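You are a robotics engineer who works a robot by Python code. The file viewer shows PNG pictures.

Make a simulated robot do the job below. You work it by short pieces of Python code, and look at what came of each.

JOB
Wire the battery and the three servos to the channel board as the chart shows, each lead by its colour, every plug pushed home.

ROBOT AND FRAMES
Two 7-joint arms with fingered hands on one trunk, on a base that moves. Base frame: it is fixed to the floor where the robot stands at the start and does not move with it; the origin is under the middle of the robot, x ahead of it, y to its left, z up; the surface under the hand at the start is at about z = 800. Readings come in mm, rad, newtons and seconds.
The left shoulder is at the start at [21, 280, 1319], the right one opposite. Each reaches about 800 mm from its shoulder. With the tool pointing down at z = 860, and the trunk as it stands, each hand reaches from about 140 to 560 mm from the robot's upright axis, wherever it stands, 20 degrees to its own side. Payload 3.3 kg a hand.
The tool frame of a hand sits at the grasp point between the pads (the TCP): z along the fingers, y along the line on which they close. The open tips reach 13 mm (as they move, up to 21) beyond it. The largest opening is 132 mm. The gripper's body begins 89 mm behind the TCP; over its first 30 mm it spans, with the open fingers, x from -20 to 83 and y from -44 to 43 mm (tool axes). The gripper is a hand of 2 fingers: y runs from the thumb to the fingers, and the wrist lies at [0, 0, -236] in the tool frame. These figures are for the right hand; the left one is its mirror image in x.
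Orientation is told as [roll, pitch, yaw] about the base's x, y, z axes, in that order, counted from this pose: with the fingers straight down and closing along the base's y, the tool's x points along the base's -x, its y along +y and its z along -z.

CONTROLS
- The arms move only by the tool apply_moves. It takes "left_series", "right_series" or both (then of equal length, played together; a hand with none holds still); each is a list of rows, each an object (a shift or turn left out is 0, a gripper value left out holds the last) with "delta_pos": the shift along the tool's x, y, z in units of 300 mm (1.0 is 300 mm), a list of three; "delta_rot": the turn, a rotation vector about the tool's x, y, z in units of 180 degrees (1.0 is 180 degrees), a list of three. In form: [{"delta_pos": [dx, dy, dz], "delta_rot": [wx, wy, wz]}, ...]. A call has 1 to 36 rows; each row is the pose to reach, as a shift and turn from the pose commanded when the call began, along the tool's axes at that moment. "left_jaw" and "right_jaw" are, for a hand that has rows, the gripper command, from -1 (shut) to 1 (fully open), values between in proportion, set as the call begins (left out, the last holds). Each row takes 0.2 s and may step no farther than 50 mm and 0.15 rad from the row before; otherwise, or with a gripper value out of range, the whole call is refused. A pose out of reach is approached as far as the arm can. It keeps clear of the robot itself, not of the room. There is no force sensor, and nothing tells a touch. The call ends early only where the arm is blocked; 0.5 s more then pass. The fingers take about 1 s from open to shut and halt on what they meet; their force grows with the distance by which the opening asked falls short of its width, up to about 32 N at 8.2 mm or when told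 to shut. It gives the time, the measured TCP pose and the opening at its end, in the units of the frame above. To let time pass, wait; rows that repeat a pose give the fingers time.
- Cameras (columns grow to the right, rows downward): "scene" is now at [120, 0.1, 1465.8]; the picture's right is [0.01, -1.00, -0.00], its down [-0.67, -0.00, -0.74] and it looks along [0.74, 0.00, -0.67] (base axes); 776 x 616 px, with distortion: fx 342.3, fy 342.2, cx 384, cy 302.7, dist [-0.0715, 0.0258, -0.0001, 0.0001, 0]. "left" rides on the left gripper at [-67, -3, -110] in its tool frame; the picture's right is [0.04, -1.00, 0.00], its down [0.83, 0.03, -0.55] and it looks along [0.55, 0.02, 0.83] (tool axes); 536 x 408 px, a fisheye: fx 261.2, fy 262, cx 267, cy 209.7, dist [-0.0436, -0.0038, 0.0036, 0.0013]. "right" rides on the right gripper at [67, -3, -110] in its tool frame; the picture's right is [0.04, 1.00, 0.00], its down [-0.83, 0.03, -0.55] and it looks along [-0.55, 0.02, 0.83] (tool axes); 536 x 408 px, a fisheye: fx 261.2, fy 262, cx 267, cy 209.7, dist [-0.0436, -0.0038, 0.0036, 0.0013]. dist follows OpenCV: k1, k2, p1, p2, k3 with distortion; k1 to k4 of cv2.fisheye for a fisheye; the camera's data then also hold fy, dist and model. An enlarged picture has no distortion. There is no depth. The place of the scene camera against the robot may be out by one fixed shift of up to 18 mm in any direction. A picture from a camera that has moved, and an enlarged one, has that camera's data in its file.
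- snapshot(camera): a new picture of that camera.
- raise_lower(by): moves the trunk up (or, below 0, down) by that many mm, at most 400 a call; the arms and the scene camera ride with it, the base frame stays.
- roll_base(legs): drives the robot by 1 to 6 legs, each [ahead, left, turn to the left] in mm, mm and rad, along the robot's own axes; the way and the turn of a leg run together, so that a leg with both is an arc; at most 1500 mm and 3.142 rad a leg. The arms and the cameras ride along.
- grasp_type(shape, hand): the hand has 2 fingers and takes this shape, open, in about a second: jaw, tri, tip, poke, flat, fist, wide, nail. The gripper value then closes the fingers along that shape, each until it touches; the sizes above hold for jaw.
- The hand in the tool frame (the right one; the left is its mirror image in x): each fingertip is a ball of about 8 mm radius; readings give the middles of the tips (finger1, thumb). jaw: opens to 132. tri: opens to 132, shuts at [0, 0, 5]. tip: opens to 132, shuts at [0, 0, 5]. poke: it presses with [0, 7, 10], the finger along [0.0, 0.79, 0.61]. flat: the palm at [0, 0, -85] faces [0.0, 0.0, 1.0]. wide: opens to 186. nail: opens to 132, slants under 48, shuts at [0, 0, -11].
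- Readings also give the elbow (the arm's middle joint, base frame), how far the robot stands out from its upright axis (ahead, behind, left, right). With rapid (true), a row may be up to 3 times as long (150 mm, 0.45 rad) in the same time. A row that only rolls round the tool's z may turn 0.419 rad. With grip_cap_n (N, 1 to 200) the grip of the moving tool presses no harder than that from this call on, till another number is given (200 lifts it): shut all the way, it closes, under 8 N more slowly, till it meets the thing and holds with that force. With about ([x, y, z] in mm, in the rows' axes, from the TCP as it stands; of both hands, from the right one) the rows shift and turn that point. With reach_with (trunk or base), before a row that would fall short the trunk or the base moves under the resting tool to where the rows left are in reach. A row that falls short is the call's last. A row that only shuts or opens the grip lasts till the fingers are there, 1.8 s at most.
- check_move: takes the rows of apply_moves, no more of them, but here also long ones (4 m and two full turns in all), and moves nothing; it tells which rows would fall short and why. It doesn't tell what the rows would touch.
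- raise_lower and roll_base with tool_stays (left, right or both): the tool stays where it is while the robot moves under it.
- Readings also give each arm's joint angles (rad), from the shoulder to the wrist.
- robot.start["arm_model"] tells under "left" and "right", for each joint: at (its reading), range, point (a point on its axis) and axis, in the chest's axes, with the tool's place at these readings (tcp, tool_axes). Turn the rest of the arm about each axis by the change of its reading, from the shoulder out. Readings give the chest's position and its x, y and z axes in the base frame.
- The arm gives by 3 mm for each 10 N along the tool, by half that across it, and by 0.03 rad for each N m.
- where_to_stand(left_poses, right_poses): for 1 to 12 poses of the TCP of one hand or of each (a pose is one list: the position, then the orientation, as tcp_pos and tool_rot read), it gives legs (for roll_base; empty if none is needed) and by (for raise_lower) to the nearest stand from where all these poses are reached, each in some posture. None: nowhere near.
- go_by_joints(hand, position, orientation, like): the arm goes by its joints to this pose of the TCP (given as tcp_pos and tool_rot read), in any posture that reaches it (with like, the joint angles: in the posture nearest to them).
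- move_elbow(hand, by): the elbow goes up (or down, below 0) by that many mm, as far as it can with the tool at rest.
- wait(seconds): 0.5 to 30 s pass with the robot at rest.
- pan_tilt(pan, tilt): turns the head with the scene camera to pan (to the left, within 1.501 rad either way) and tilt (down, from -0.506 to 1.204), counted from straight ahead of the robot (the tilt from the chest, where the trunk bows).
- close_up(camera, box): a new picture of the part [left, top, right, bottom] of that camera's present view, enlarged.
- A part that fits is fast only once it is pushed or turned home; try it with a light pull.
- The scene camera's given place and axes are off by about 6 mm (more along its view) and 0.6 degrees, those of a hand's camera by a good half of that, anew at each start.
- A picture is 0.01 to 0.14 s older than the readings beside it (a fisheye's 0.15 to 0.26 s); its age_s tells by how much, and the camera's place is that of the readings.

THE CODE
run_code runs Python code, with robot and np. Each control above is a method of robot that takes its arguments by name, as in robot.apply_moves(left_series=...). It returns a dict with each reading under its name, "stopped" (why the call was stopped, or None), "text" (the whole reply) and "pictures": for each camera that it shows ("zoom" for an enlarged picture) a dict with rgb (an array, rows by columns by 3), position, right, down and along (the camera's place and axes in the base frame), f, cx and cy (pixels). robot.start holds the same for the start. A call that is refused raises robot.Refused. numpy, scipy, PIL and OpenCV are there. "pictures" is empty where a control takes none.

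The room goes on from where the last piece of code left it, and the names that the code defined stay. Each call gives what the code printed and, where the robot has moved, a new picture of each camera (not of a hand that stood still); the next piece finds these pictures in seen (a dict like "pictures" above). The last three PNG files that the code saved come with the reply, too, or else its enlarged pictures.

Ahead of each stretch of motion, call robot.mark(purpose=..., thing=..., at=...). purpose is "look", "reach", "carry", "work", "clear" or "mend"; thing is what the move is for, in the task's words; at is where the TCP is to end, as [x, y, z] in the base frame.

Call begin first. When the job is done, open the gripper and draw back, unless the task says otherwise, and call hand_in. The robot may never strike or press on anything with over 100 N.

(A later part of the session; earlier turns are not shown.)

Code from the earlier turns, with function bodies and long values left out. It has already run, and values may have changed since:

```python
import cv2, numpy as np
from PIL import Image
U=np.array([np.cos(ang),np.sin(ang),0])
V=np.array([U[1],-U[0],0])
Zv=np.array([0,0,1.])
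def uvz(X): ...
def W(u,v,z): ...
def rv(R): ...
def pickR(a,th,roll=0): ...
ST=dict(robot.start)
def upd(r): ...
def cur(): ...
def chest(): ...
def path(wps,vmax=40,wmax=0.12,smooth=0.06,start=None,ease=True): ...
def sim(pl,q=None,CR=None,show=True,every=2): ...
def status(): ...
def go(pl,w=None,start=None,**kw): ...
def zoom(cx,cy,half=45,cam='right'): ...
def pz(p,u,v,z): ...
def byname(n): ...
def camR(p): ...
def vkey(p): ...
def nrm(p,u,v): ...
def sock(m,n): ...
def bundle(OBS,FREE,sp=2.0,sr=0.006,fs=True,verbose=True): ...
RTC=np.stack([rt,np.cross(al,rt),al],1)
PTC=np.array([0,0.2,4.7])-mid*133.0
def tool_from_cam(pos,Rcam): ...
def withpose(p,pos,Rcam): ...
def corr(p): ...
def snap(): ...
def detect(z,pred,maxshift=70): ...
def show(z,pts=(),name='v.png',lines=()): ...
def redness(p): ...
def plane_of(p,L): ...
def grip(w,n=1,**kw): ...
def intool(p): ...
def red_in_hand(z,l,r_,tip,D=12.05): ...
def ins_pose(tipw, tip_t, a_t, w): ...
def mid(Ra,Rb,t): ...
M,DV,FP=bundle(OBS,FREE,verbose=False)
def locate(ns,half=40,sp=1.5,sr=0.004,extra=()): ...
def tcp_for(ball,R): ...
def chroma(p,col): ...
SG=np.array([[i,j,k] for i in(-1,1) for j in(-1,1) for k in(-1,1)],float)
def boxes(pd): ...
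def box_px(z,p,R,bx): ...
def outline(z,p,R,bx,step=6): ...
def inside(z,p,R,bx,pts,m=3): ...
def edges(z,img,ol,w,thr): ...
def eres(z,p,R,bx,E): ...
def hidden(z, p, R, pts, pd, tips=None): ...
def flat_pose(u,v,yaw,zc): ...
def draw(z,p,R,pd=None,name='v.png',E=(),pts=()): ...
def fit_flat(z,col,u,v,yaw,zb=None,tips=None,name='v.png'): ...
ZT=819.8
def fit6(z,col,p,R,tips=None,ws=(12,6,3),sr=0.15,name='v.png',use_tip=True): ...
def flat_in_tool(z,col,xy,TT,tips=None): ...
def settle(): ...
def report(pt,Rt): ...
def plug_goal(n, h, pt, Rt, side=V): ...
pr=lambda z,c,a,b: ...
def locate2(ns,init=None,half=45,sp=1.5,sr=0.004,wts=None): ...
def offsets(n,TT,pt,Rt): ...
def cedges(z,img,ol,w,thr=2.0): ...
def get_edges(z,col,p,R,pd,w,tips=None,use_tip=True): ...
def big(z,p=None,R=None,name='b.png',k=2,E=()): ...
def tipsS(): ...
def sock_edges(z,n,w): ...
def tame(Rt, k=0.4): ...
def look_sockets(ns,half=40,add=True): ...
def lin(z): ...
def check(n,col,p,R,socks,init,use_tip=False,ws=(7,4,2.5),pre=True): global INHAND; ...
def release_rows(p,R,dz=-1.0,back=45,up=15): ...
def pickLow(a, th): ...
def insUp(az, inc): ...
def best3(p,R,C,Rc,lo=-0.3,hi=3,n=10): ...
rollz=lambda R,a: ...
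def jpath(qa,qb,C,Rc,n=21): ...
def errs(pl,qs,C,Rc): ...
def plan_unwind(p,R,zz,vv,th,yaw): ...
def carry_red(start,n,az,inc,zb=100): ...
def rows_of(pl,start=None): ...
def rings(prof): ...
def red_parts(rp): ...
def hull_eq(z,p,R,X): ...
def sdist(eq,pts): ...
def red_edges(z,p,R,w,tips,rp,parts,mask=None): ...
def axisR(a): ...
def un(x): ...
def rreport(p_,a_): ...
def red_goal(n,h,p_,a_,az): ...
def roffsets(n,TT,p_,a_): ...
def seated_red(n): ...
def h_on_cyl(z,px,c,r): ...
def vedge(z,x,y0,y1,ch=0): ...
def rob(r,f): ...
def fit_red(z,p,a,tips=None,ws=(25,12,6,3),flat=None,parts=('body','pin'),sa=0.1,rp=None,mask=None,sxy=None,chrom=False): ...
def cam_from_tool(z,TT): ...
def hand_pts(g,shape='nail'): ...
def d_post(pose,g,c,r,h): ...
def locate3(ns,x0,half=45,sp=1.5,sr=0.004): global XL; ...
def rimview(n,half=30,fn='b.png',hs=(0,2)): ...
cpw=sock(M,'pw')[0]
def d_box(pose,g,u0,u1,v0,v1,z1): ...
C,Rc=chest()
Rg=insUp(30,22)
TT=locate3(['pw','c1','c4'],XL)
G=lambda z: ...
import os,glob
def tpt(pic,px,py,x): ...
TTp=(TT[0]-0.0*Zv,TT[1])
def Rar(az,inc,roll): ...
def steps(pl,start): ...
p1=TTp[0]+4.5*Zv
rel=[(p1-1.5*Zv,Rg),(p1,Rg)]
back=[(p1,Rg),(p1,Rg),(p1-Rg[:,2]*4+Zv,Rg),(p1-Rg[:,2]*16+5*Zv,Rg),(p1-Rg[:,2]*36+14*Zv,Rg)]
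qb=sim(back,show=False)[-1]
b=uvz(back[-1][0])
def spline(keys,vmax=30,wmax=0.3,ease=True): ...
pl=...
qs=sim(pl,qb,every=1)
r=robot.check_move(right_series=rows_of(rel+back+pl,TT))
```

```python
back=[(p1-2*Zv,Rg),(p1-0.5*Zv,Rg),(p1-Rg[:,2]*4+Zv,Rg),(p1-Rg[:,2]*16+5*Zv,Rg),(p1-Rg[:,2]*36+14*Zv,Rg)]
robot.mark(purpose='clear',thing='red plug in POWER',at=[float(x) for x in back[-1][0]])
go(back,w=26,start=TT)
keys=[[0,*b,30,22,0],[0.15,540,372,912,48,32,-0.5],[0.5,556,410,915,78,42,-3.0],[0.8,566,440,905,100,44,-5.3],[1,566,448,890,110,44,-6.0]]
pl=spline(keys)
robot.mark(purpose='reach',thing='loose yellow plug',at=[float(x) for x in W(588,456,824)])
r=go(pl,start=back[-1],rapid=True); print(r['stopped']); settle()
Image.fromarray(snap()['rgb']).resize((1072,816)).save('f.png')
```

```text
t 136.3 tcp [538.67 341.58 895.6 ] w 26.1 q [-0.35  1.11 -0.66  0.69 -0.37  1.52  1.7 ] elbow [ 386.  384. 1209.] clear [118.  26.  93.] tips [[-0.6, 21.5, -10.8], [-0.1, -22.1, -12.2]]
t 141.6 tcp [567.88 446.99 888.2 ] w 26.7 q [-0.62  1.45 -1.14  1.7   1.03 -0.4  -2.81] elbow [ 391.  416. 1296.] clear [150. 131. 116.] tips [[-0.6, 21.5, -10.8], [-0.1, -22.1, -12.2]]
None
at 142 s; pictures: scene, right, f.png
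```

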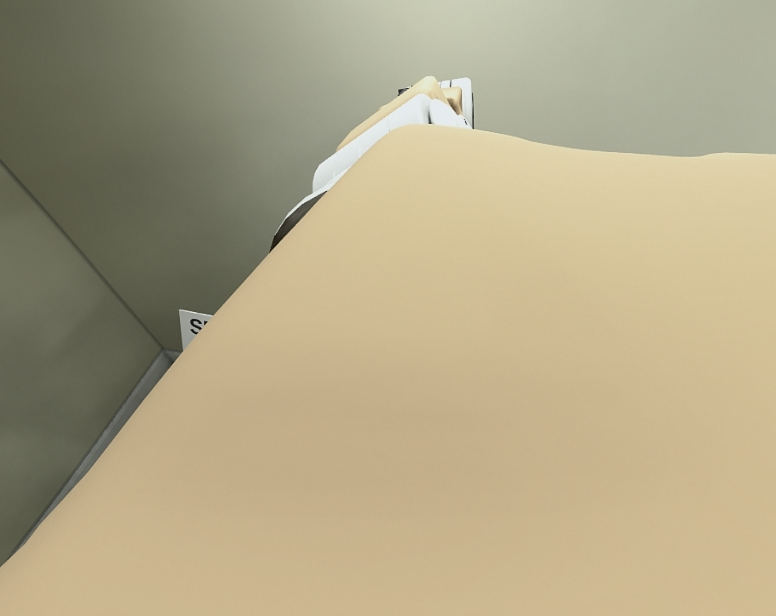

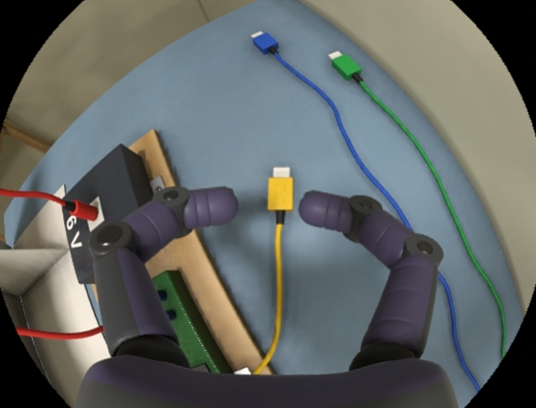

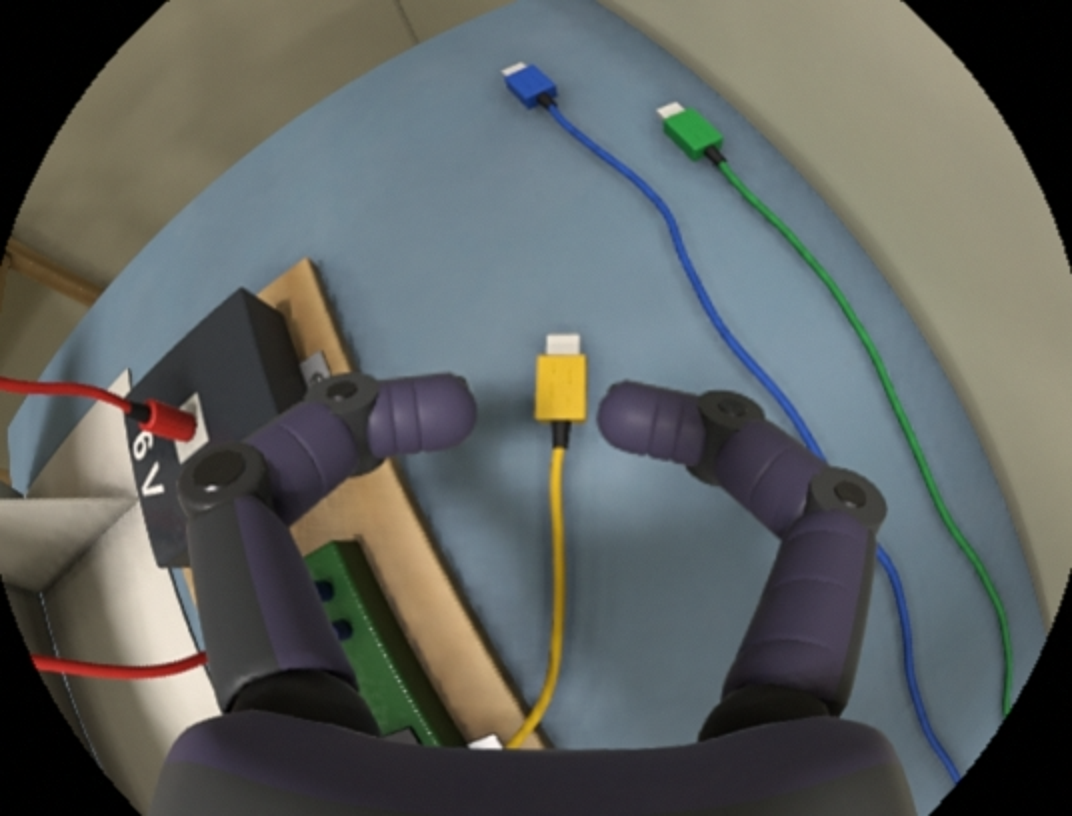

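```python
s=snap()
for px in [(310,8),(372,44),(414,82),(450,131),(480,182),(504,240),(520,300)]: print('wall',pz(s,*px,ZT))
def seed_flat(s,p_sh,p_back):
    a=pz(s,*p_sh,ZT+10); b_=pz(s,*p_back,ZT+10); return a[0],a[1],np.arctan2(a[1]-b_[1],a[0]-b_[0])
zy=zoom(281,192,40); xy=fit_flat(zy,'y',*seed_flat(s,(281,177),(280,209)))
zb_=zoom(264,42,30); xb=fit_flat(zb_,'b',*seed_flat(s,(259,36),(271,46)),name='s.png')
zg=zoom(345,65,30); xg=fit_flat(zg,'g',*seed_flat(s,(340,57),(354,71)),name='b.png')
```

```text
wall [775.82 612.13 819.8 ]
wall [681.4  628.23 819.8 ]
wall [618.62 631.04 819.8 ]
wall [558.54 625.84 819.8 ]
wall [503.64 622.5  819.8 ]
wall [443.62 617.46 819.8 ]
wall [375.76 611.82 819.8 ]
flat plug [595.95 463.52] yaw 31.7 bottom 820.22 n 155 52 med 0.22
flat plug [747.61 527.3 ] yaw 0.3 bottom 821.4 n 109 26 med 0.52
flat plug [670.52 571.57] yaw 0.4 bottom 824.37 n 123 34 med 0.66
at 142 s; pictures: v.png, s.png, b.png
```

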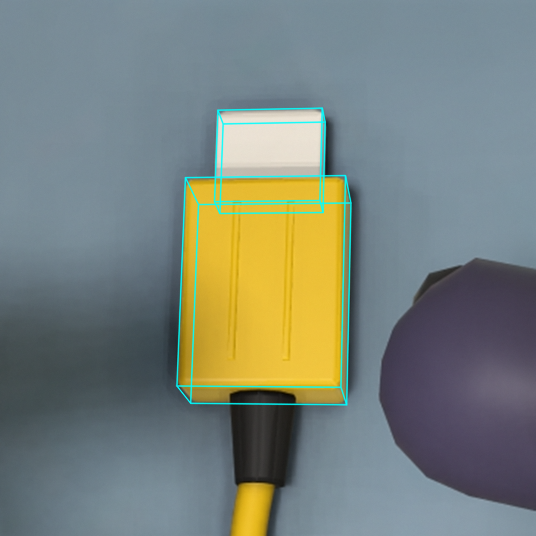

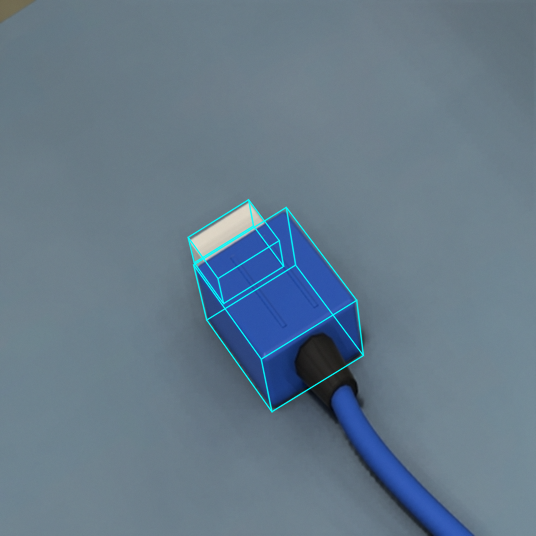

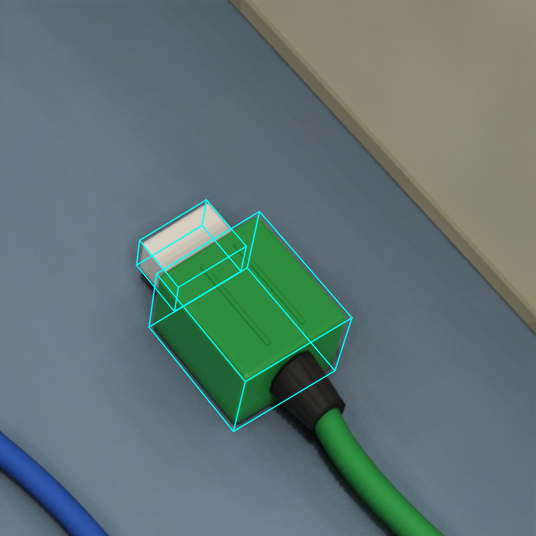

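```python
for px in [(232,2),(380,162),(534,330)]: print('table edge',pz(zg,*px,ZT))
p,R=cur()
for l in ([0,-75,5],[0,-83,0],[0,-72,-25],[0,-60,-55],[0,75,5],[0,83,0]): print(l,uvz(p+R@np.array(l)).round())
print(ST.keys())
```

```text
table edge [720.67 611.62 819.8 ]
table edge [677.69 611.49 819.8 ]
table edge [636.91 611.2  819.8 ]
[0, -75, 5] [609. 385. 899.]
[0, -83, 0] [610. 377. 904.]
[0, -72, -25] [587. 380. 919.]
[0, -60, -55] [561. 383. 938.]
[0, 75, 5] [533. 511. 870.]
[0, 83, 0] [526. 517. 872.]
dict_keys(['stopped', 'text', 'clock', 'left_tcp_pos', 'left_tool_rot', 'left_width', 'left_shape', 'left_fingertips', 'left_joint angles', 'left_elbow', 'right_tcp_pos', 'right_tool_rot', 'right_width', 'right_shape', 'right_fingertips', 'right_joint angles', 'right_elbow', 'trunk travel left (down, up)', 'robot x, y, heading', 'stands out', 'chest position', 'chest axes', 'head pan, tilt', 'pictures', 'arm_model', "right joints allow a turn about the tool's z of"])
at 142 s; pictures: none, as the robot has not moved
```

```python
def hand_pts(g,shape=None):
    shape=shape or SHAPE; S=[]
    for s in (1,-1):
        if shape=='nail': ch=np.array([[0,s*g,-11],[0,s*(g+19),-17],[0,s*(g+39),-45],[0,s*27,-86]])
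        elif s<0: ch=np.array([[0,-g,5],[0,-(g+9.5),-17],[0,-(g*0.75+32),-45],[0,-27,-86]])
        else: ch=np.array([[0,g,5],[0,g+14.5,-13],[0,g*0.75+31,-45],[0,27,-86]])
        for i,r in enumerate((8.7,10.5,11.5)):
            for t in np.linspace(0,1,8): S.append(np.r_[ch[i]*(1-t)+ch[i+1]*t,r])
    for y in (-24,0,24):
        for z_ in (-104,-125): S.append([0,y,z_,22])
    S+= [[66,-3,-110,20],[0,0,-160,36]]
    return np.array(S,float)
def pick_pose(x,back=20,th=42,dz=7.6,roll=0):
    a=np.cos(x[2])*U+np.sin(x[2])*V; R=pickR(a,th,roll)
    return tcp_for(W(x[0],x[1],x[3]+dz)-back*a,R),R
SHAPE='jaw'; BZ=5.0
g=pick_pose(xy,20); pre=(g[0]+17*Zv-g[1][:,2]*4,g[1])
pl=path([pre],vmax=20); qs=sim(pl,every=2)
print(robot.check_move(right_series=rows_of(pl+[g]))['text'])
upd(robot.grasp_type(shape='jaw',hand='right'))
go(pl,w=32); settle(); status()
zy=zoom(266,195,48); s=snap()
Image.fromarray(s['rgb']).resize((1072,816)).save('f.png')
xy2=fit_flat(zy,'y',*xy[:3],zb=xy[3],tips=tipsS() and None)
```

```text
0 True [568. 447. 882.] [-0.59  1.43 -1.12  1.7   0.99 -0.43 -2.85] [143. 132. 109.] elb [ 388.  416. 1289.]
2 True [572. 449. 857.] [-0.29  1.33 -1.4   1.63  1.   -0.58 -2.97] [122. 141.  85.] elb [ 392.  407. 1256.]
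3 True [573. 450. 851.] [-0.12  1.3  -1.6   1.6   1.03 -0.64 -2.97] [117. 145.  79.] elb [ 401.  403. 1248.]
every row is in reach
right fingertips at the last pose, as now bent (base frame): [[1521.0, 20.0, 838.0], [1519.0, 63.0, 838.0]]
t 144.3 tcp [573.73 449.36 851.2 ] w 68.9 q [-0.26  1.3  -1.44  1.62  1.03 -0.62 -3.01] elbow [ 395.  399. 1249.] clear [115. 145.  80.] tips [[-0.6, 36.0, 4.6], [0.1, -46.1, 5.0]]
t 144.8 tcp [573.79 449.64 851.5 ] w 37.5 q [-0.26  1.3  -1.44  1.62  1.03 -0.62 -3.01] elbow [ 396.  401. 1249.] clear [115. 145.  80.] tips [[0.0, 25.8, 5.2], [-0.5, -29.1, 5.4]]
flat plug [595.49 463.93] yaw 31.7 bottom 818.25 n 160 52 med 0.15
at 145 s; pictures: scene, right, f.png, v.png
```

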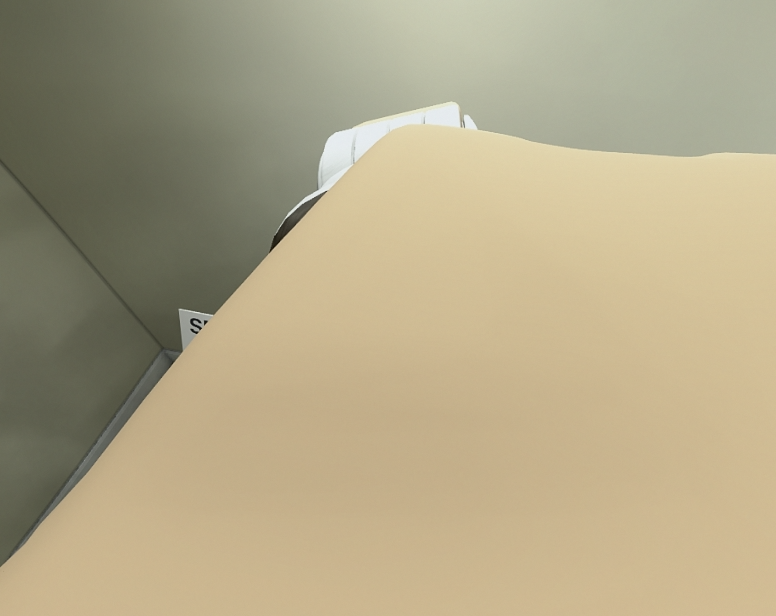

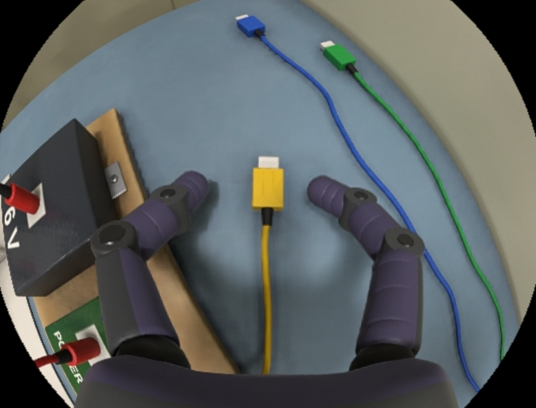

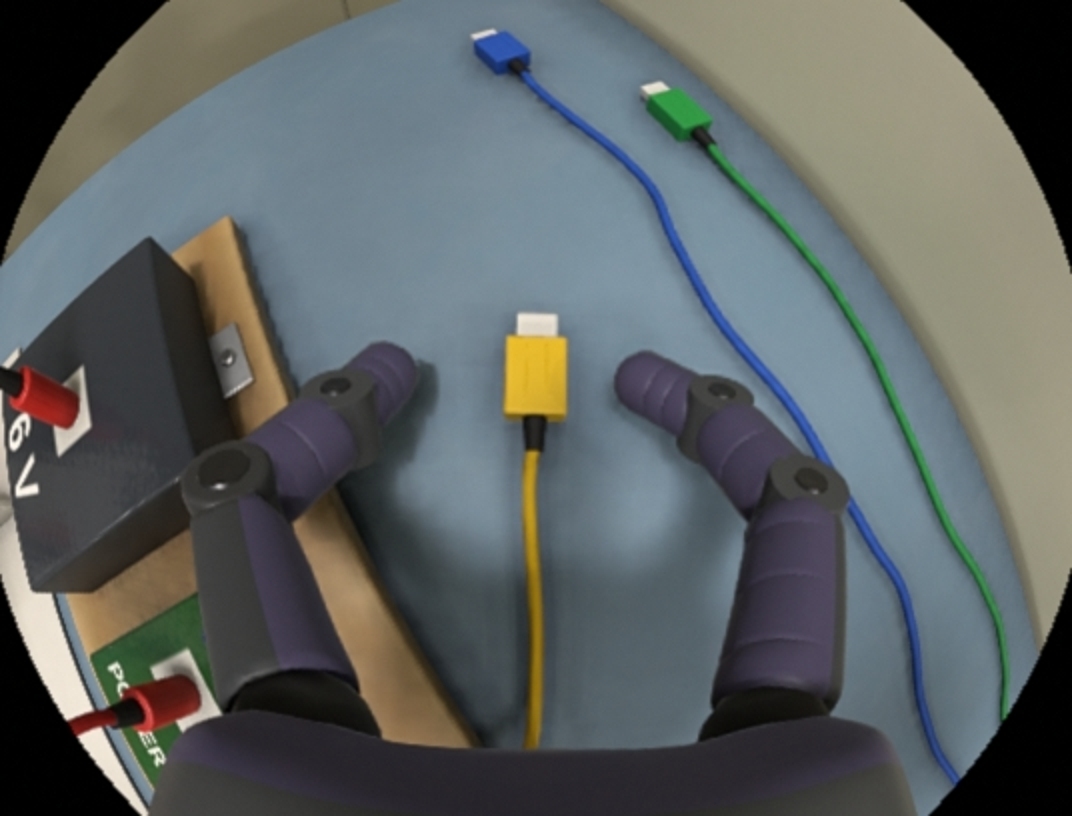

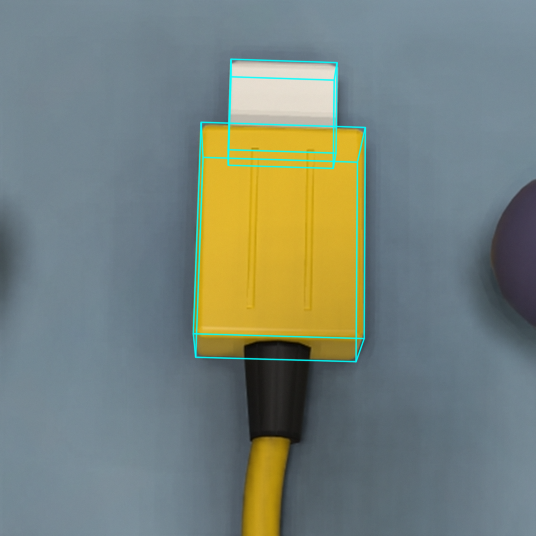

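```python
print(PTC,RTC)
zc=cam_from_tool(zy,cur()); xy3=fit_flat(zc,'y',*xy2[:3],zb=xy2[3])
g=pick_pose(xy3,20,dz=7.3); print(uvz(g[0]))
pl=path([g],vmax=8); print(robot.check_move(right_series=rows_of(pl))['text'])
r=go(pl,w=28); print(r['stopped'])
grip(0,n=4,grip_cap_n=10); 
zy=zoom(266,185,48)
pt,Rt=flat_in_tool(zy,'y',xy3,cur(),tipsS()); report(pt,Rt)
```

```text
[  65.03   -3.   -111.27] [[ 0.04 -0.83 -0.55]
 [ 1.    0.03  0.02]
 [-0.   -0.55  0.83]]
flat plug [593.45 462.67] yaw 31.8 bottom 820.31 n 159 52 med 0.21
[573.28 450.19 830.96]
every row is in reach
right fingertips at the last pose, as now bent (base frame): [[1528.0, 17.0, 827.0], [1527.0, 71.0, 827.0]]
t 146.2 tcp [573.9  449.47 832.7 ] w 28.9 q [-0.26  1.23 -1.43  1.52  1.01 -0.59 -2.99] elbow [ 389.  394. 1230.] clear [115. 153.  62.] tips [[0.5, 22.6, 5.3], [0.1, -23.0, 4.1]]
None
t 147.4 tcp [574.6  448.38 832.8 ] w 15.1 q [-0.26  1.23 -1.43  1.52  1.01 -0.58 -2.99] elbow [ 392.  394. 1231.] clear [115. 153.  61.] tips [[0.0, 13.4, 4.8], [0.5, -18.7, 5.5]]
fit6 n 98 40 med 0.15
ball in plug axes [-21.36   2.58   4.93] tilt 40.3 width axis in tool [ 0.03 -1.    0.04]
at 147 s; pictures: scene, right, v.png
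```

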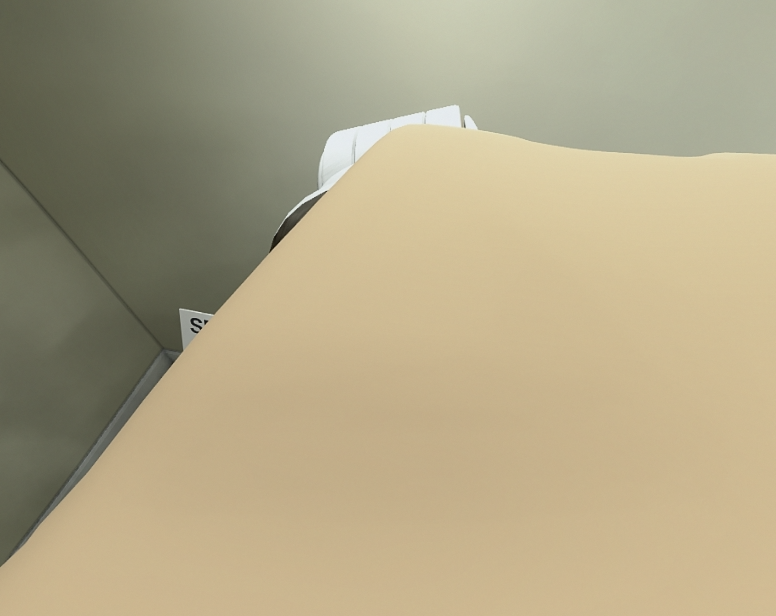

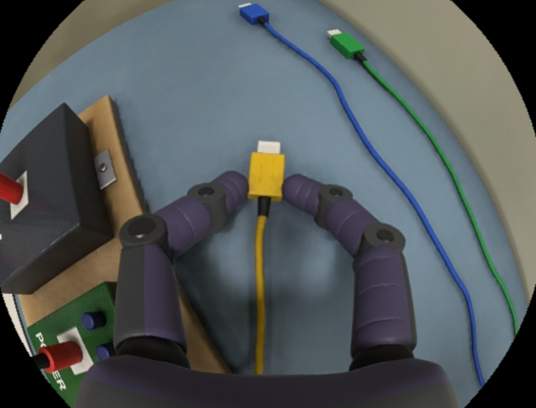

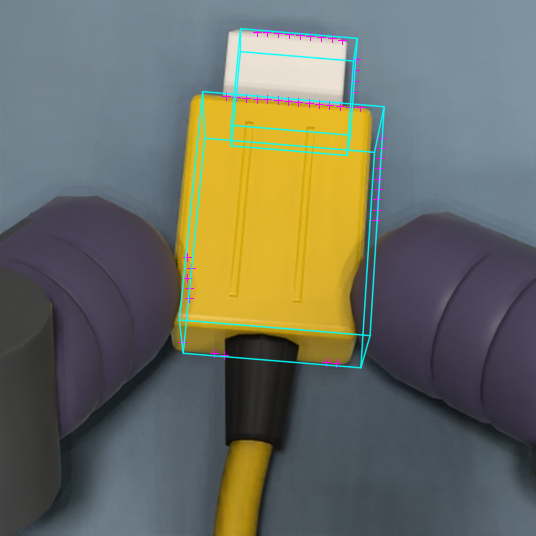

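```python
settle(); status()
zy=zoom(266,185,48)
pt,Rt=fit6(intool(zy),'y',pt,Rt,tipsS(),ws=(18,9,5,2.5),sr=0.03); report(pt,Rt)
big(intool(zy),pt,Rt)
p,R=cur(); print(uvz(p+R@pt),(R@Rt)[:,2])
```

```text
t 148.0 tcp [574.63 448.52 832.7 ] w 15.0 q [-0.25  1.23 -1.43  1.52  1.01 -0.59 -2.99] elbow [ 392.  394. 1231.] clear [115. 153.  61.] tips [[0.1, 12.1, 4.9], [-0.5, -17.6, 3.5]]
fit6 n 123 56 med 0.11
ball in plug axes [-21.07   1.16   4.76] tilt 40.0 width axis in tool [ 0.02 -1.    0.03]
[595.6  460.31 824.61] [ 0.03 -0.    1.  ]
at 148 s; pictures: scene, v.png, b.png
```

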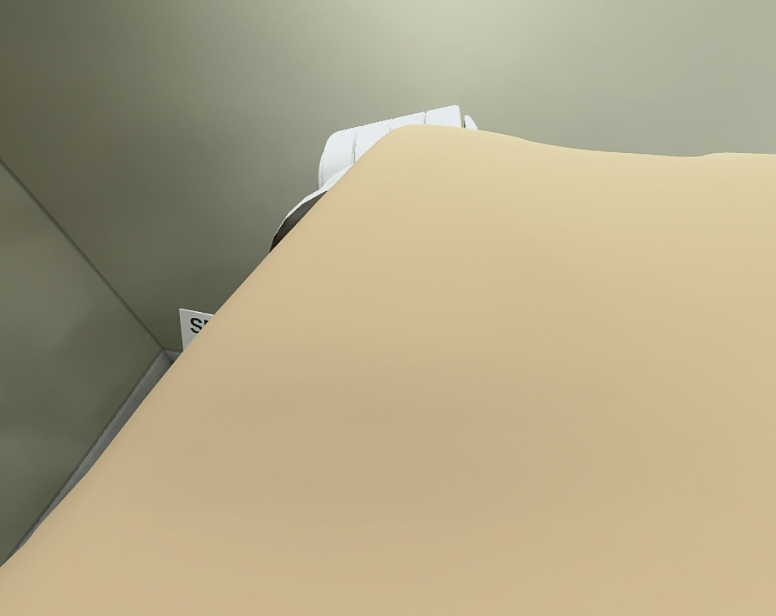

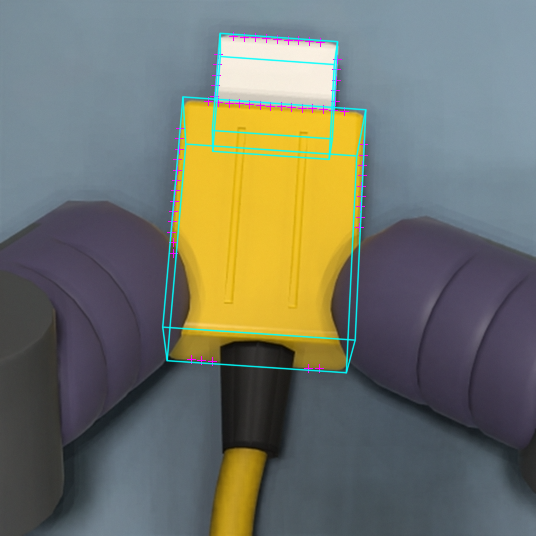

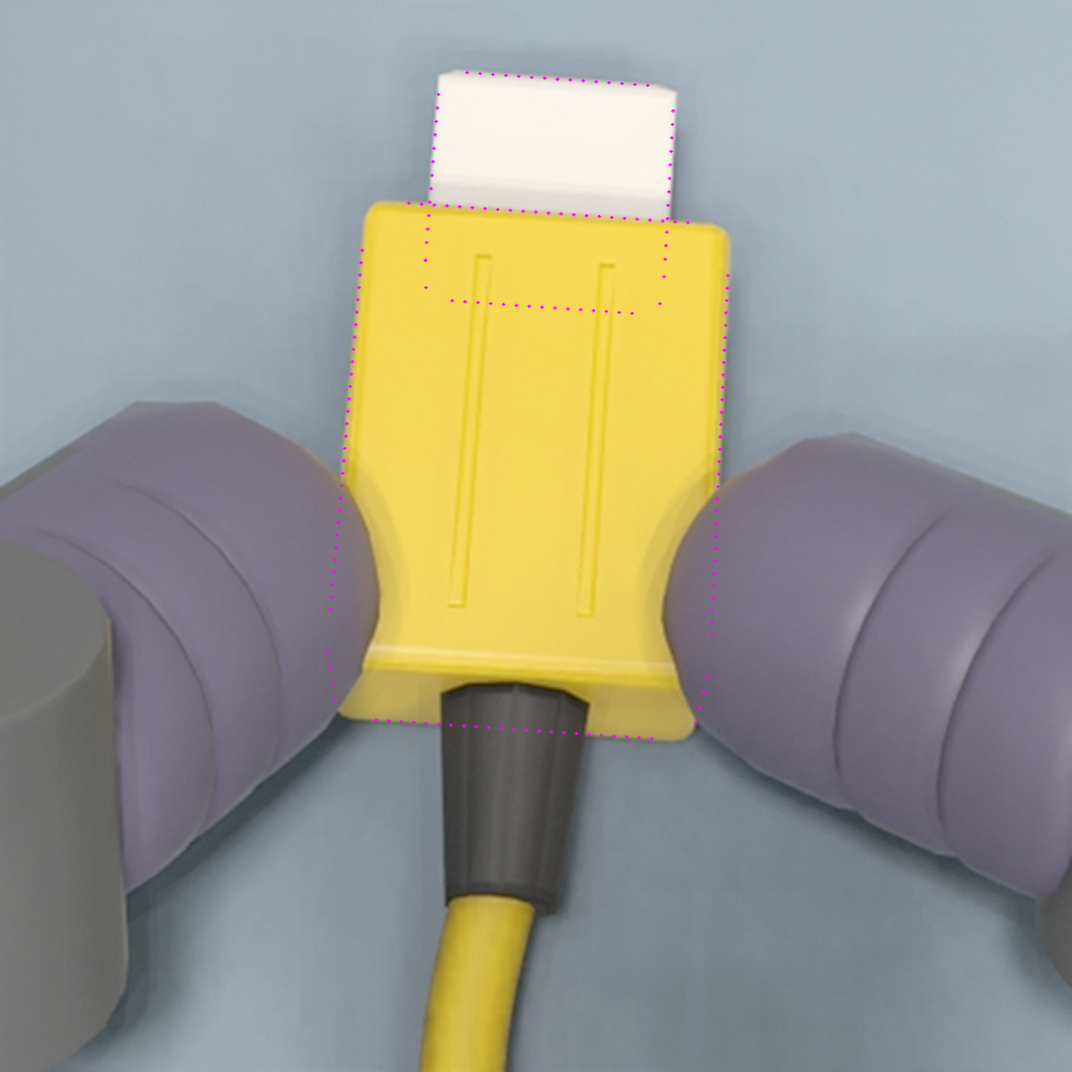

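```python
p,R=cur(); a=(R@Rt)[:,0]; a[2]=0
robot.mark(purpose='mend',thing='take the yellow plug a little lower',at=[float(x) for x in p-2*Zv])
q_=p-3.2*Zv+1.8*a
go([(p,R),(q_,R),(q_,R)],w=22)
grip(0,n=5,grip_cap_n=10)
zy=zoom(266,185,48)
pt,Rt=fit6(intool(zy),'y',pt,Rt,tipsS(),ws=(25,18,9,5,2.5),sr=0.03); report(pt,Rt)
```

```text
t 149.5 tcp [574.91 450.84 831.9 ] w 23.8 q [-0.25  1.23 -1.43  1.5   1.   -0.58 -2.98] elbow [ 388.  395. 1233.] clear [116. 155.  60.] tips [[0.3, 15.2, 3.8], [0.2, -19.2, 2.8]]
t 150.6 tcp [573.74 450.44 833.4 ] w 17.0 q [-0.25  1.23 -1.43  1.5   1.   -0.58 -2.98] elbow [ 388.  393. 1230.] clear [115. 155.  60.] tips [[1.1, 13.0, 4.0], [-0.7, -16.7, 3.8]]
fit6 n 125 56 med 0.13
ball in plug axes [-21.11   0.85   4.72] tilt 40.0 width axis in tool [ 0.01 -1.    0.01]
at 151 s; pictures: scene, v.png
```

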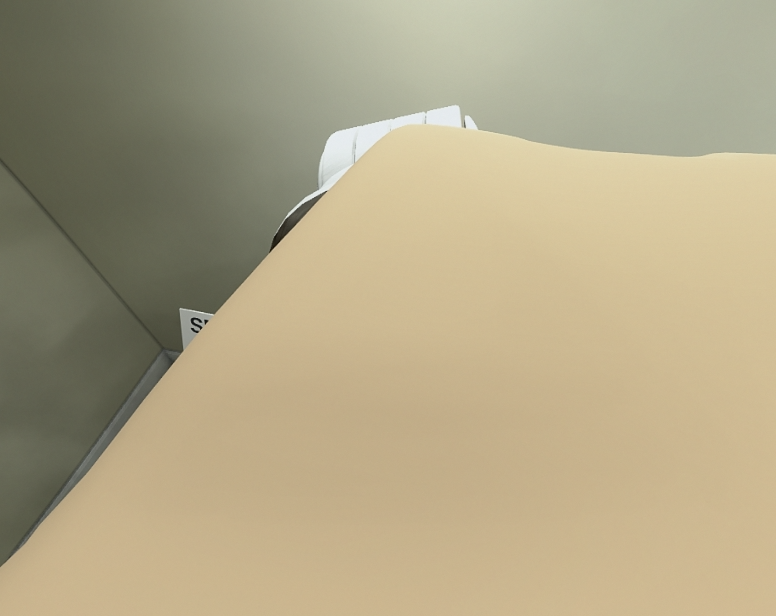

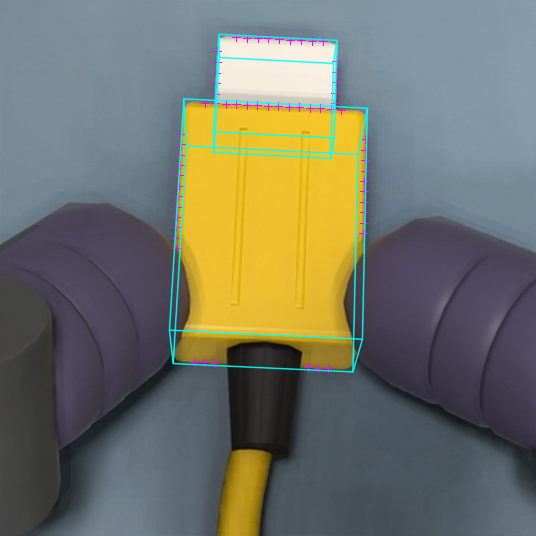

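```python
p,R=cur()
def carry_plan(p,R,n,pt,Rt,h=10,zmid=905,mids=None):
    g=plug_goal(n,h,pt,Rt); a=uvz(p); b=uvz(g[0])
    m=mids or [(0.5*a[0]+0.5*b[0],0.55*a[1]+0.45*b[1]+5,zmid)]
    wps=[(W(*x),mid(R,g[1],(i+1)/(len(m)+1)+0.05)) for i,x in enumerate(m)]+[(g[0]+16*Zv+10*V,mid(R,g[1],0.97)),g]
    return wps
lift=[(p+d*Zv,R) for d in (0,5,12,20)]
pl=path(carry_plan(lift[-1][0],R,'c3',pt,Rt),vmax=30,wmax=0.125,start=lift[-1])
qs=sim(lift+pl,every=3); print(len(pl),errs(lift+pl,qs,*chest()).max())
print(robot.check_move(right_series=rows_of(lift+pl))['text'])
print([round(d_post(x,16,cpw,8,150)) for x in pl])
robot.mark(purpose='carry',thing='yellow plug to channel 3',at=[float(x) for x in pl[-1][0]])
cm=(q_,R)
go(lift,start=cm); 
zy=zoom(266,185,48)
pt1,Rt1=fit6(intool(zy),'y',pt,Rt,tipsS(),ws=(25,18,9,5,2.5),sr=0.1); report(pt1,Rt1)
```

```text
0 True [574. 450. 833.] [-0.24  1.23 -1.43  1.5   0.98 -0.58 -2.97] [117. 155.  60.] elb [ 389.  393. 1231.]
3 True [574. 450. 853.] [-0.13  1.3  -1.59  1.6   1.05 -0.63 -2.97] [117. 148.  80.] elb [ 401.  400. 1248.]
6 True [557. 438. 866.] [-0.1   1.5  -1.57  1.81  0.77 -0.6  -2.7 ] [123. 133. 105.] elb [ 411.  415. 1301.]
9 True [532. 419. 885.] [-0.03  1.72 -1.5   1.94  0.34 -0.38 -2.25] [147. 130. 137.] elb [ 419.  418. 1367.]
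12 True [506. 399. 903.] [-0.01  1.84 -1.44  1.91  0.09 -0.   -1.92] [182. 120. 160.] elb [ 420.  414. 1400.]
15 True [474. 371. 908.] [-0.01  1.82 -1.45  1.78  0.01  0.38 -1.71] [184. 106. 149.] elb [ 420.  415. 1395.]
18 True [443. 339. 906.] [-0.01  1.7  -1.51  1.59  0.04  0.73 -1.52] [179.  82. 116.] elb [ 418.  418. 1362.]
20 True [437. 327. 895.] [-0.01  1.63 -1.53  1.5   0.05  0.82 -1.46] [175.  80.  95.] elb [ 418.  418. 1339.]
17 0.17950856603914617
every row is in reach
right fingertips at the last pose, as now bent (base frame): [[1332.0, 67.0, 887.0], [1357.0, 84.0, 887.0]]
[43, 43, 43, 44, 45, 46, 46, 46, 46, 45, 45, 46, 48, 52, 55, 56, 56]
t 151.9 tcp [572.2  451.71 849.7 ] w 15.5 q [-0.27  1.3  -1.43  1.61  1.03 -0.61 -3.01] elbow [ 394.  402. 1247.] clear [119. 144.  80.] tips [[0.4, 14.1, 4.8], [-0.7, -16.7, 3.8]]
fit6 n 128 56 med 0.19
ball in plug axes [-21.13   0.51   4.77] tilt 40.1 width axis in tool [ 0.01 -1.    0.  ]
at 152 s; pictures: scene, right, v.png
```

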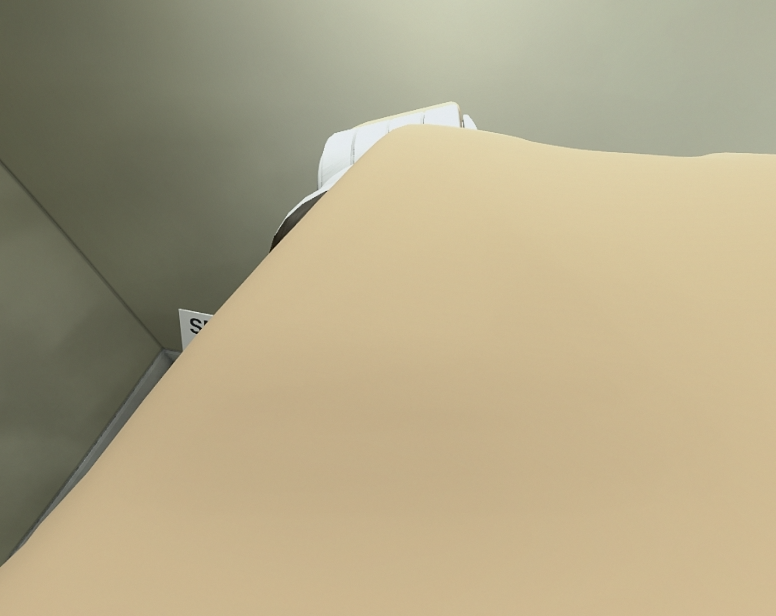

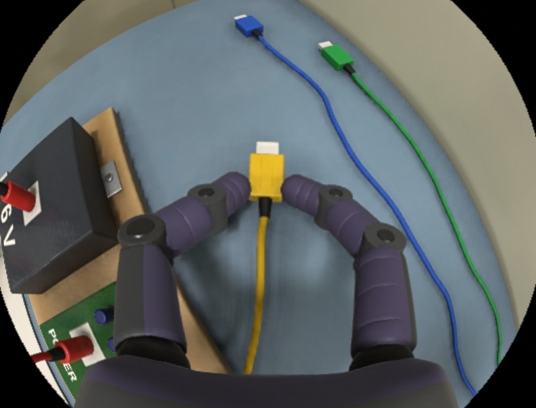

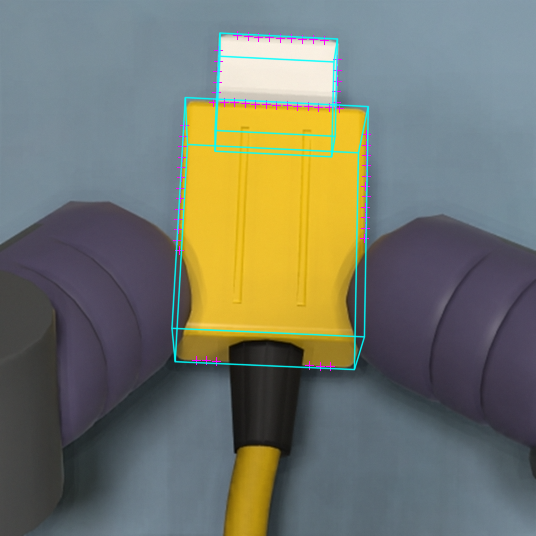

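```python
pt,Rt=pt1,Rt1
pl=path(carry_plan(lift[-1][0],R,'c3',pt,Rt,h=11,mids=[(505,400,888)]),vmax=30,wmax=0.125,start=lift[-1])
tipz=[(uvz(x[0]+x[1]@(pt+9*Rt[:,0]))).round() for x in pl]; print(tipz[::2])
c=robot.check_move(right_series=rows_of(pl,lift[-1])); print(c['text'])
assert 'every row' in c['text']
r=go(pl,start=lift[-1],grip_cap_n=12); print(r['stopped']); settle()
Image.fromarray(snap()['rgb']).resize((1072,816)).save('f.png')
zy=zoom(266,180,48)
pt1,Rt1=fit6(intool(zy),'y',pt,Rt,tipsS(),ws=(25,18,9,5,2.5),sr=0.1); report(pt1,Rt1); big(intool(zy),pt1,Rt1)
```

```text
[array([599., 466., 846.]), array([582., 456., 848.]), array([562., 442., 850.]), array([541., 428., 854.]), array([519., 411., 858.]), array([494., 388., 863.]), array([468., 362., 869.]), array([445., 335., 872.]), array([438., 319., 863.])]
every row is in reach
right fingertips at the last pose, as now bent (base frame): [[1330.0, 65.0, 892.0], [1356.0, 81.0, 892.0]]
t 155.8 tcp [435.86 328.59 895.3 ] w 15.3 q [-0.2   1.64 -1.38  1.51  0.09  0.82 -1.44] elbow [ 425.  420. 1342.] clear [175.  77.  97.] tips [[0.4, 14.1, 4.8], [-0.7, -16.7, 3.8]]
None
fit6 n 128 58 med 0.14
ball in plug axes [-21.04   0.59   4.8 ] tilt 43.3 width axis in tool [ 0.01 -1.   -0.03]
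at 156 s; pictures: scene, right, f.png, v.png, b.png
```

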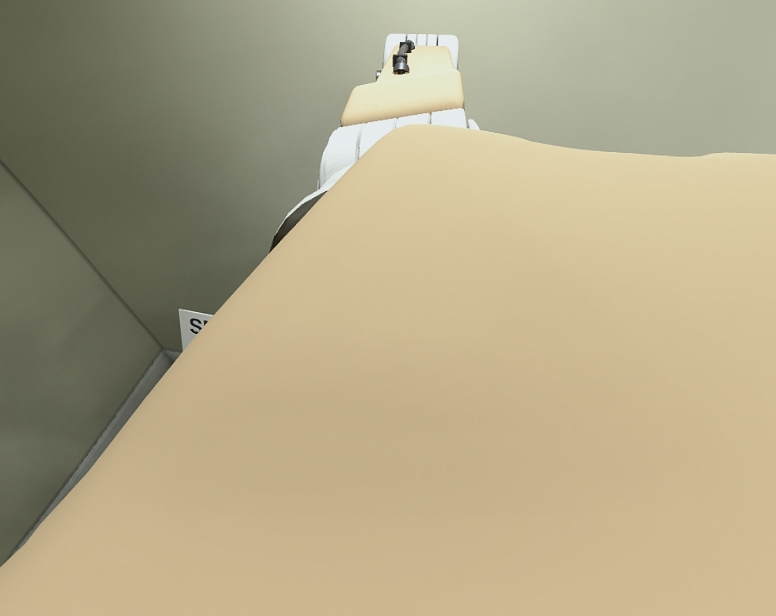

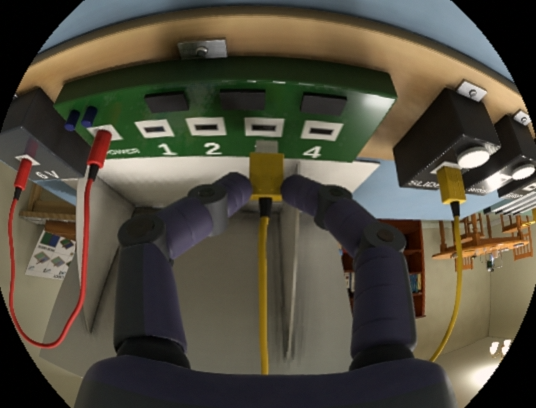

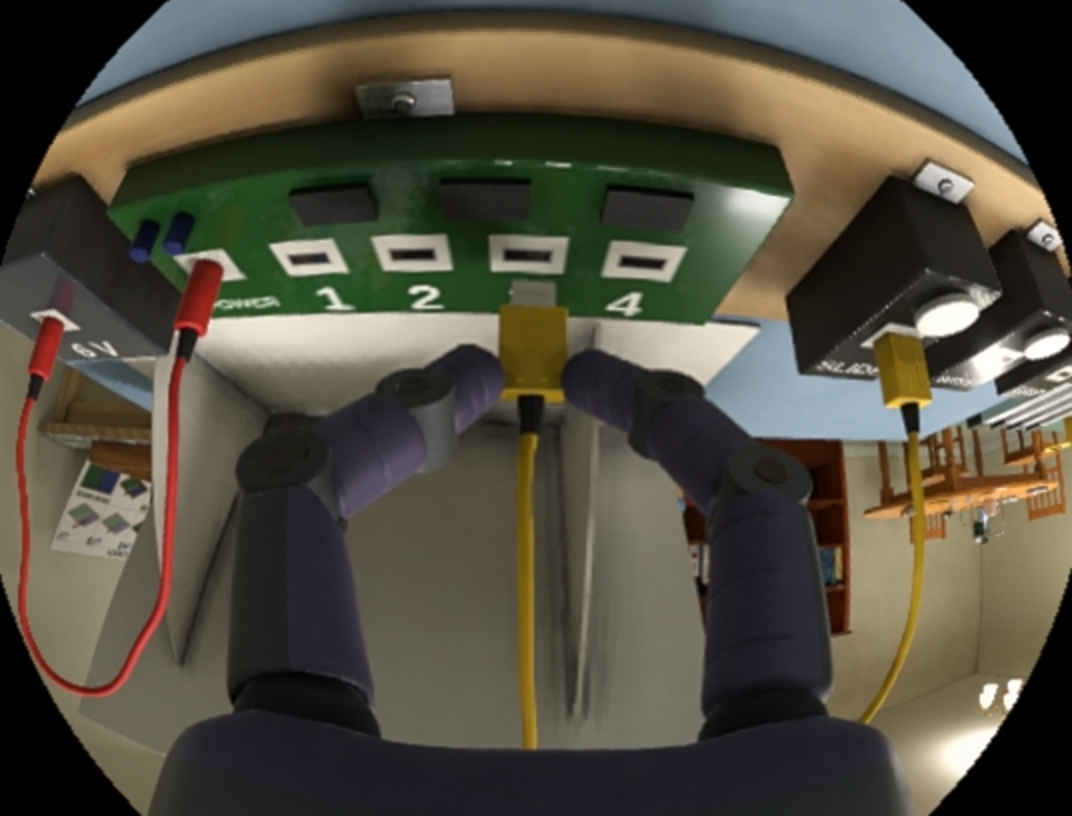

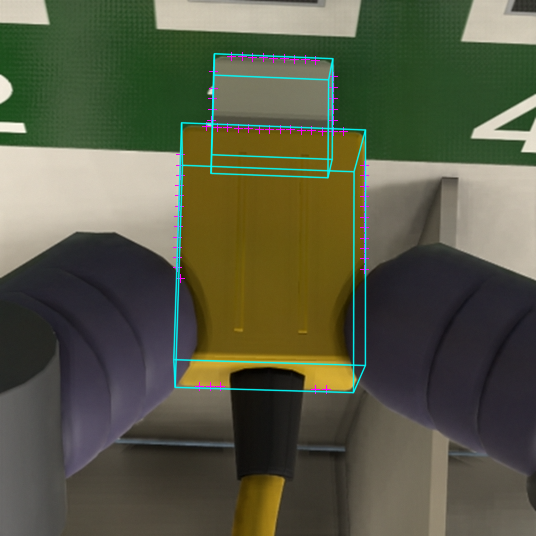

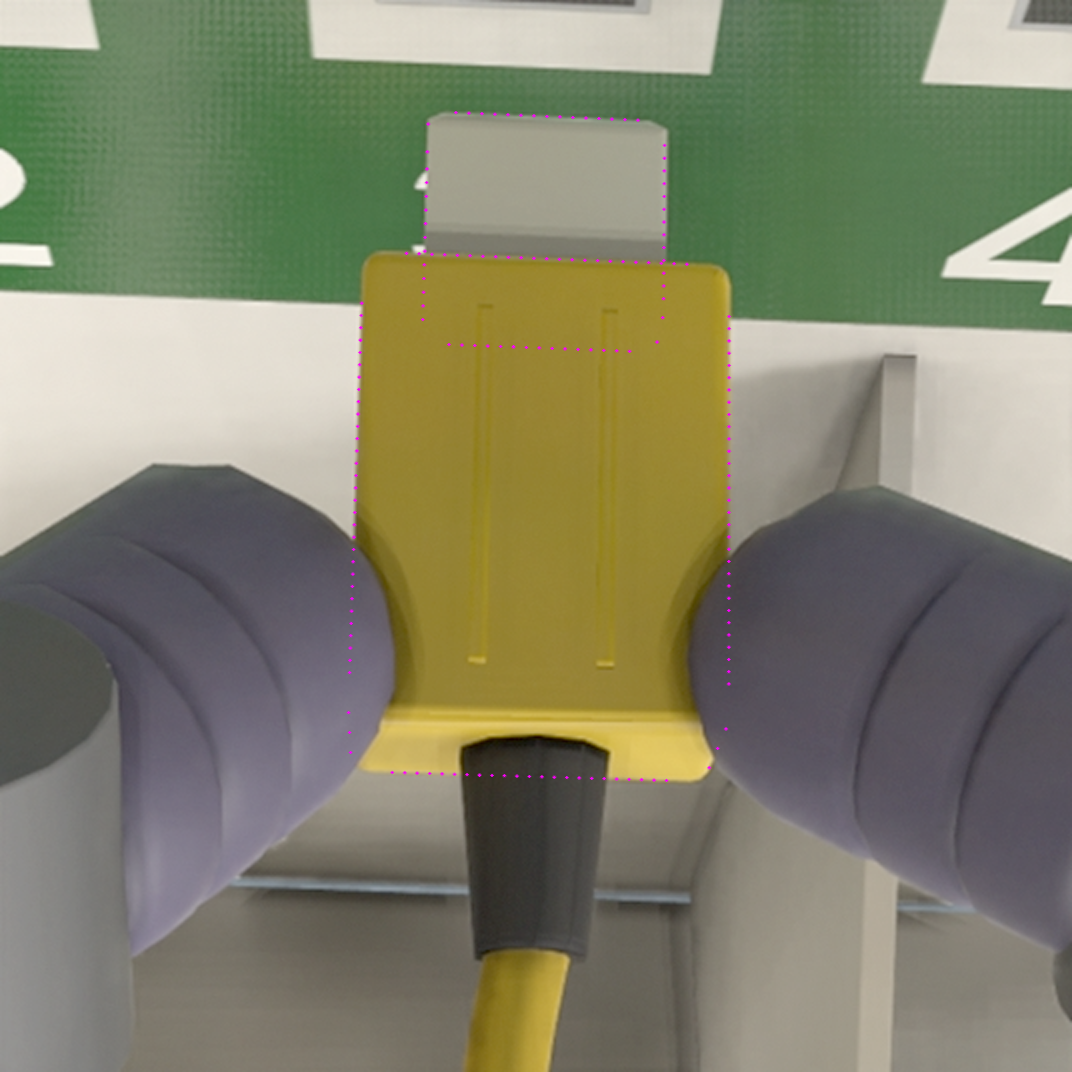

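```python
pt,Rt=pt1,tame(Rt1,0.5); INHAND=(pt,Rt)
TT=locate2(['c3','c2','c4','c1'],init=['c3','c2','c4']); XL=list(DV.values())[-1].copy(); offsets('c3',TT,pt,Rt)
g=plug_goal('c3',2.5,pt,Rt); pl=path([g],vmax=4,start=TT,ease=False)
go(pl+[pl[-1]],w=0,start=TT,grip_cap_n=18); settle()
def check2(n,col,p,R,socks,init=None,ws=(12,7,4,2.5),use_tip=True,cy=180):
    global INHAND,XL
    z=zoom(266,cy,48)
    p,R=fit6(intool(z),col,p,R,tipsS(),ws=ws,use_tip=use_tip,sr=0.05); report(p,R); INHAND=(p,R)
    if init: TT=locate2(socks,init=init); XL=list(DV.values())[-1].copy()
    else: TT=locate3(socks,XL)
    offsets(n,TT,p,R)
    for f in ('s.png','v.png'):
        if os.path.exists(f): os.remove(f)
    big(intool(zoom(266,cy-20,48)),p,R); return TT,p,R
TT,pt1,Rt1=check2('c3','y',pt,Rt,['c3','c2','c4','c1'],['c2','c4','c1'])
```

```text
cam corr [-1.7  -1.96  2.39] mrad [ 4.07  1.12 -1.52] rms px 0.23
true tcp [435.35 325.66 895.98] read [435.7  328.48 895.5 ]
cam corr [-1.83 -1.95  2.57] mrad [ 3.32  0.05 -2.38] n [111, 110, 103, 97] med 0.17 true tcp [435.34 325.71 896.01] read [435.7  328.48 895.5 ]
tip offset u,v,z [-1.75  0.37 10.22] lean deg u,v [0.56 3.09] yaw 0.4
t 157.1 tcp [437.65 329.51 888.6 ] w 14.2 q [-0.18  1.57 -1.34  1.41  0.    0.91 -1.48] elbow [ 420.  418. 1322.] clear [171.  67.  83.] tips [[0.2, 13.3, 4.3], [0.3, -16.1, 4.2]]
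fit6 n 123 59 med 0.21
ball in plug axes [-21.08   0.53   4.7 ] tilt 43.1 width axis in tool [ 0.01 -1.    0.  ]
cam corr [-2.82 -2.93  3.16] mrad [ 1.74  0.19 -2.5 ] rms px 0.21
true tcp [437.28 326.75 887.75] read [437.84 329.4  888.7 ]
cam corr [-2.41 -2.92  3.46] mrad [-0.69  0.46 -0.51] n [69, 115, 104, 101] med 0.24 true tcp [437.39 326.84 887.83] read [437.84 329.4  888.7 ]
tip offset u,v,z [-0.71 -0.    2.36] lean deg u,v [-1.23  0.28] yaw -0.7
at 158 s; pictures: scene, right, b.png
```

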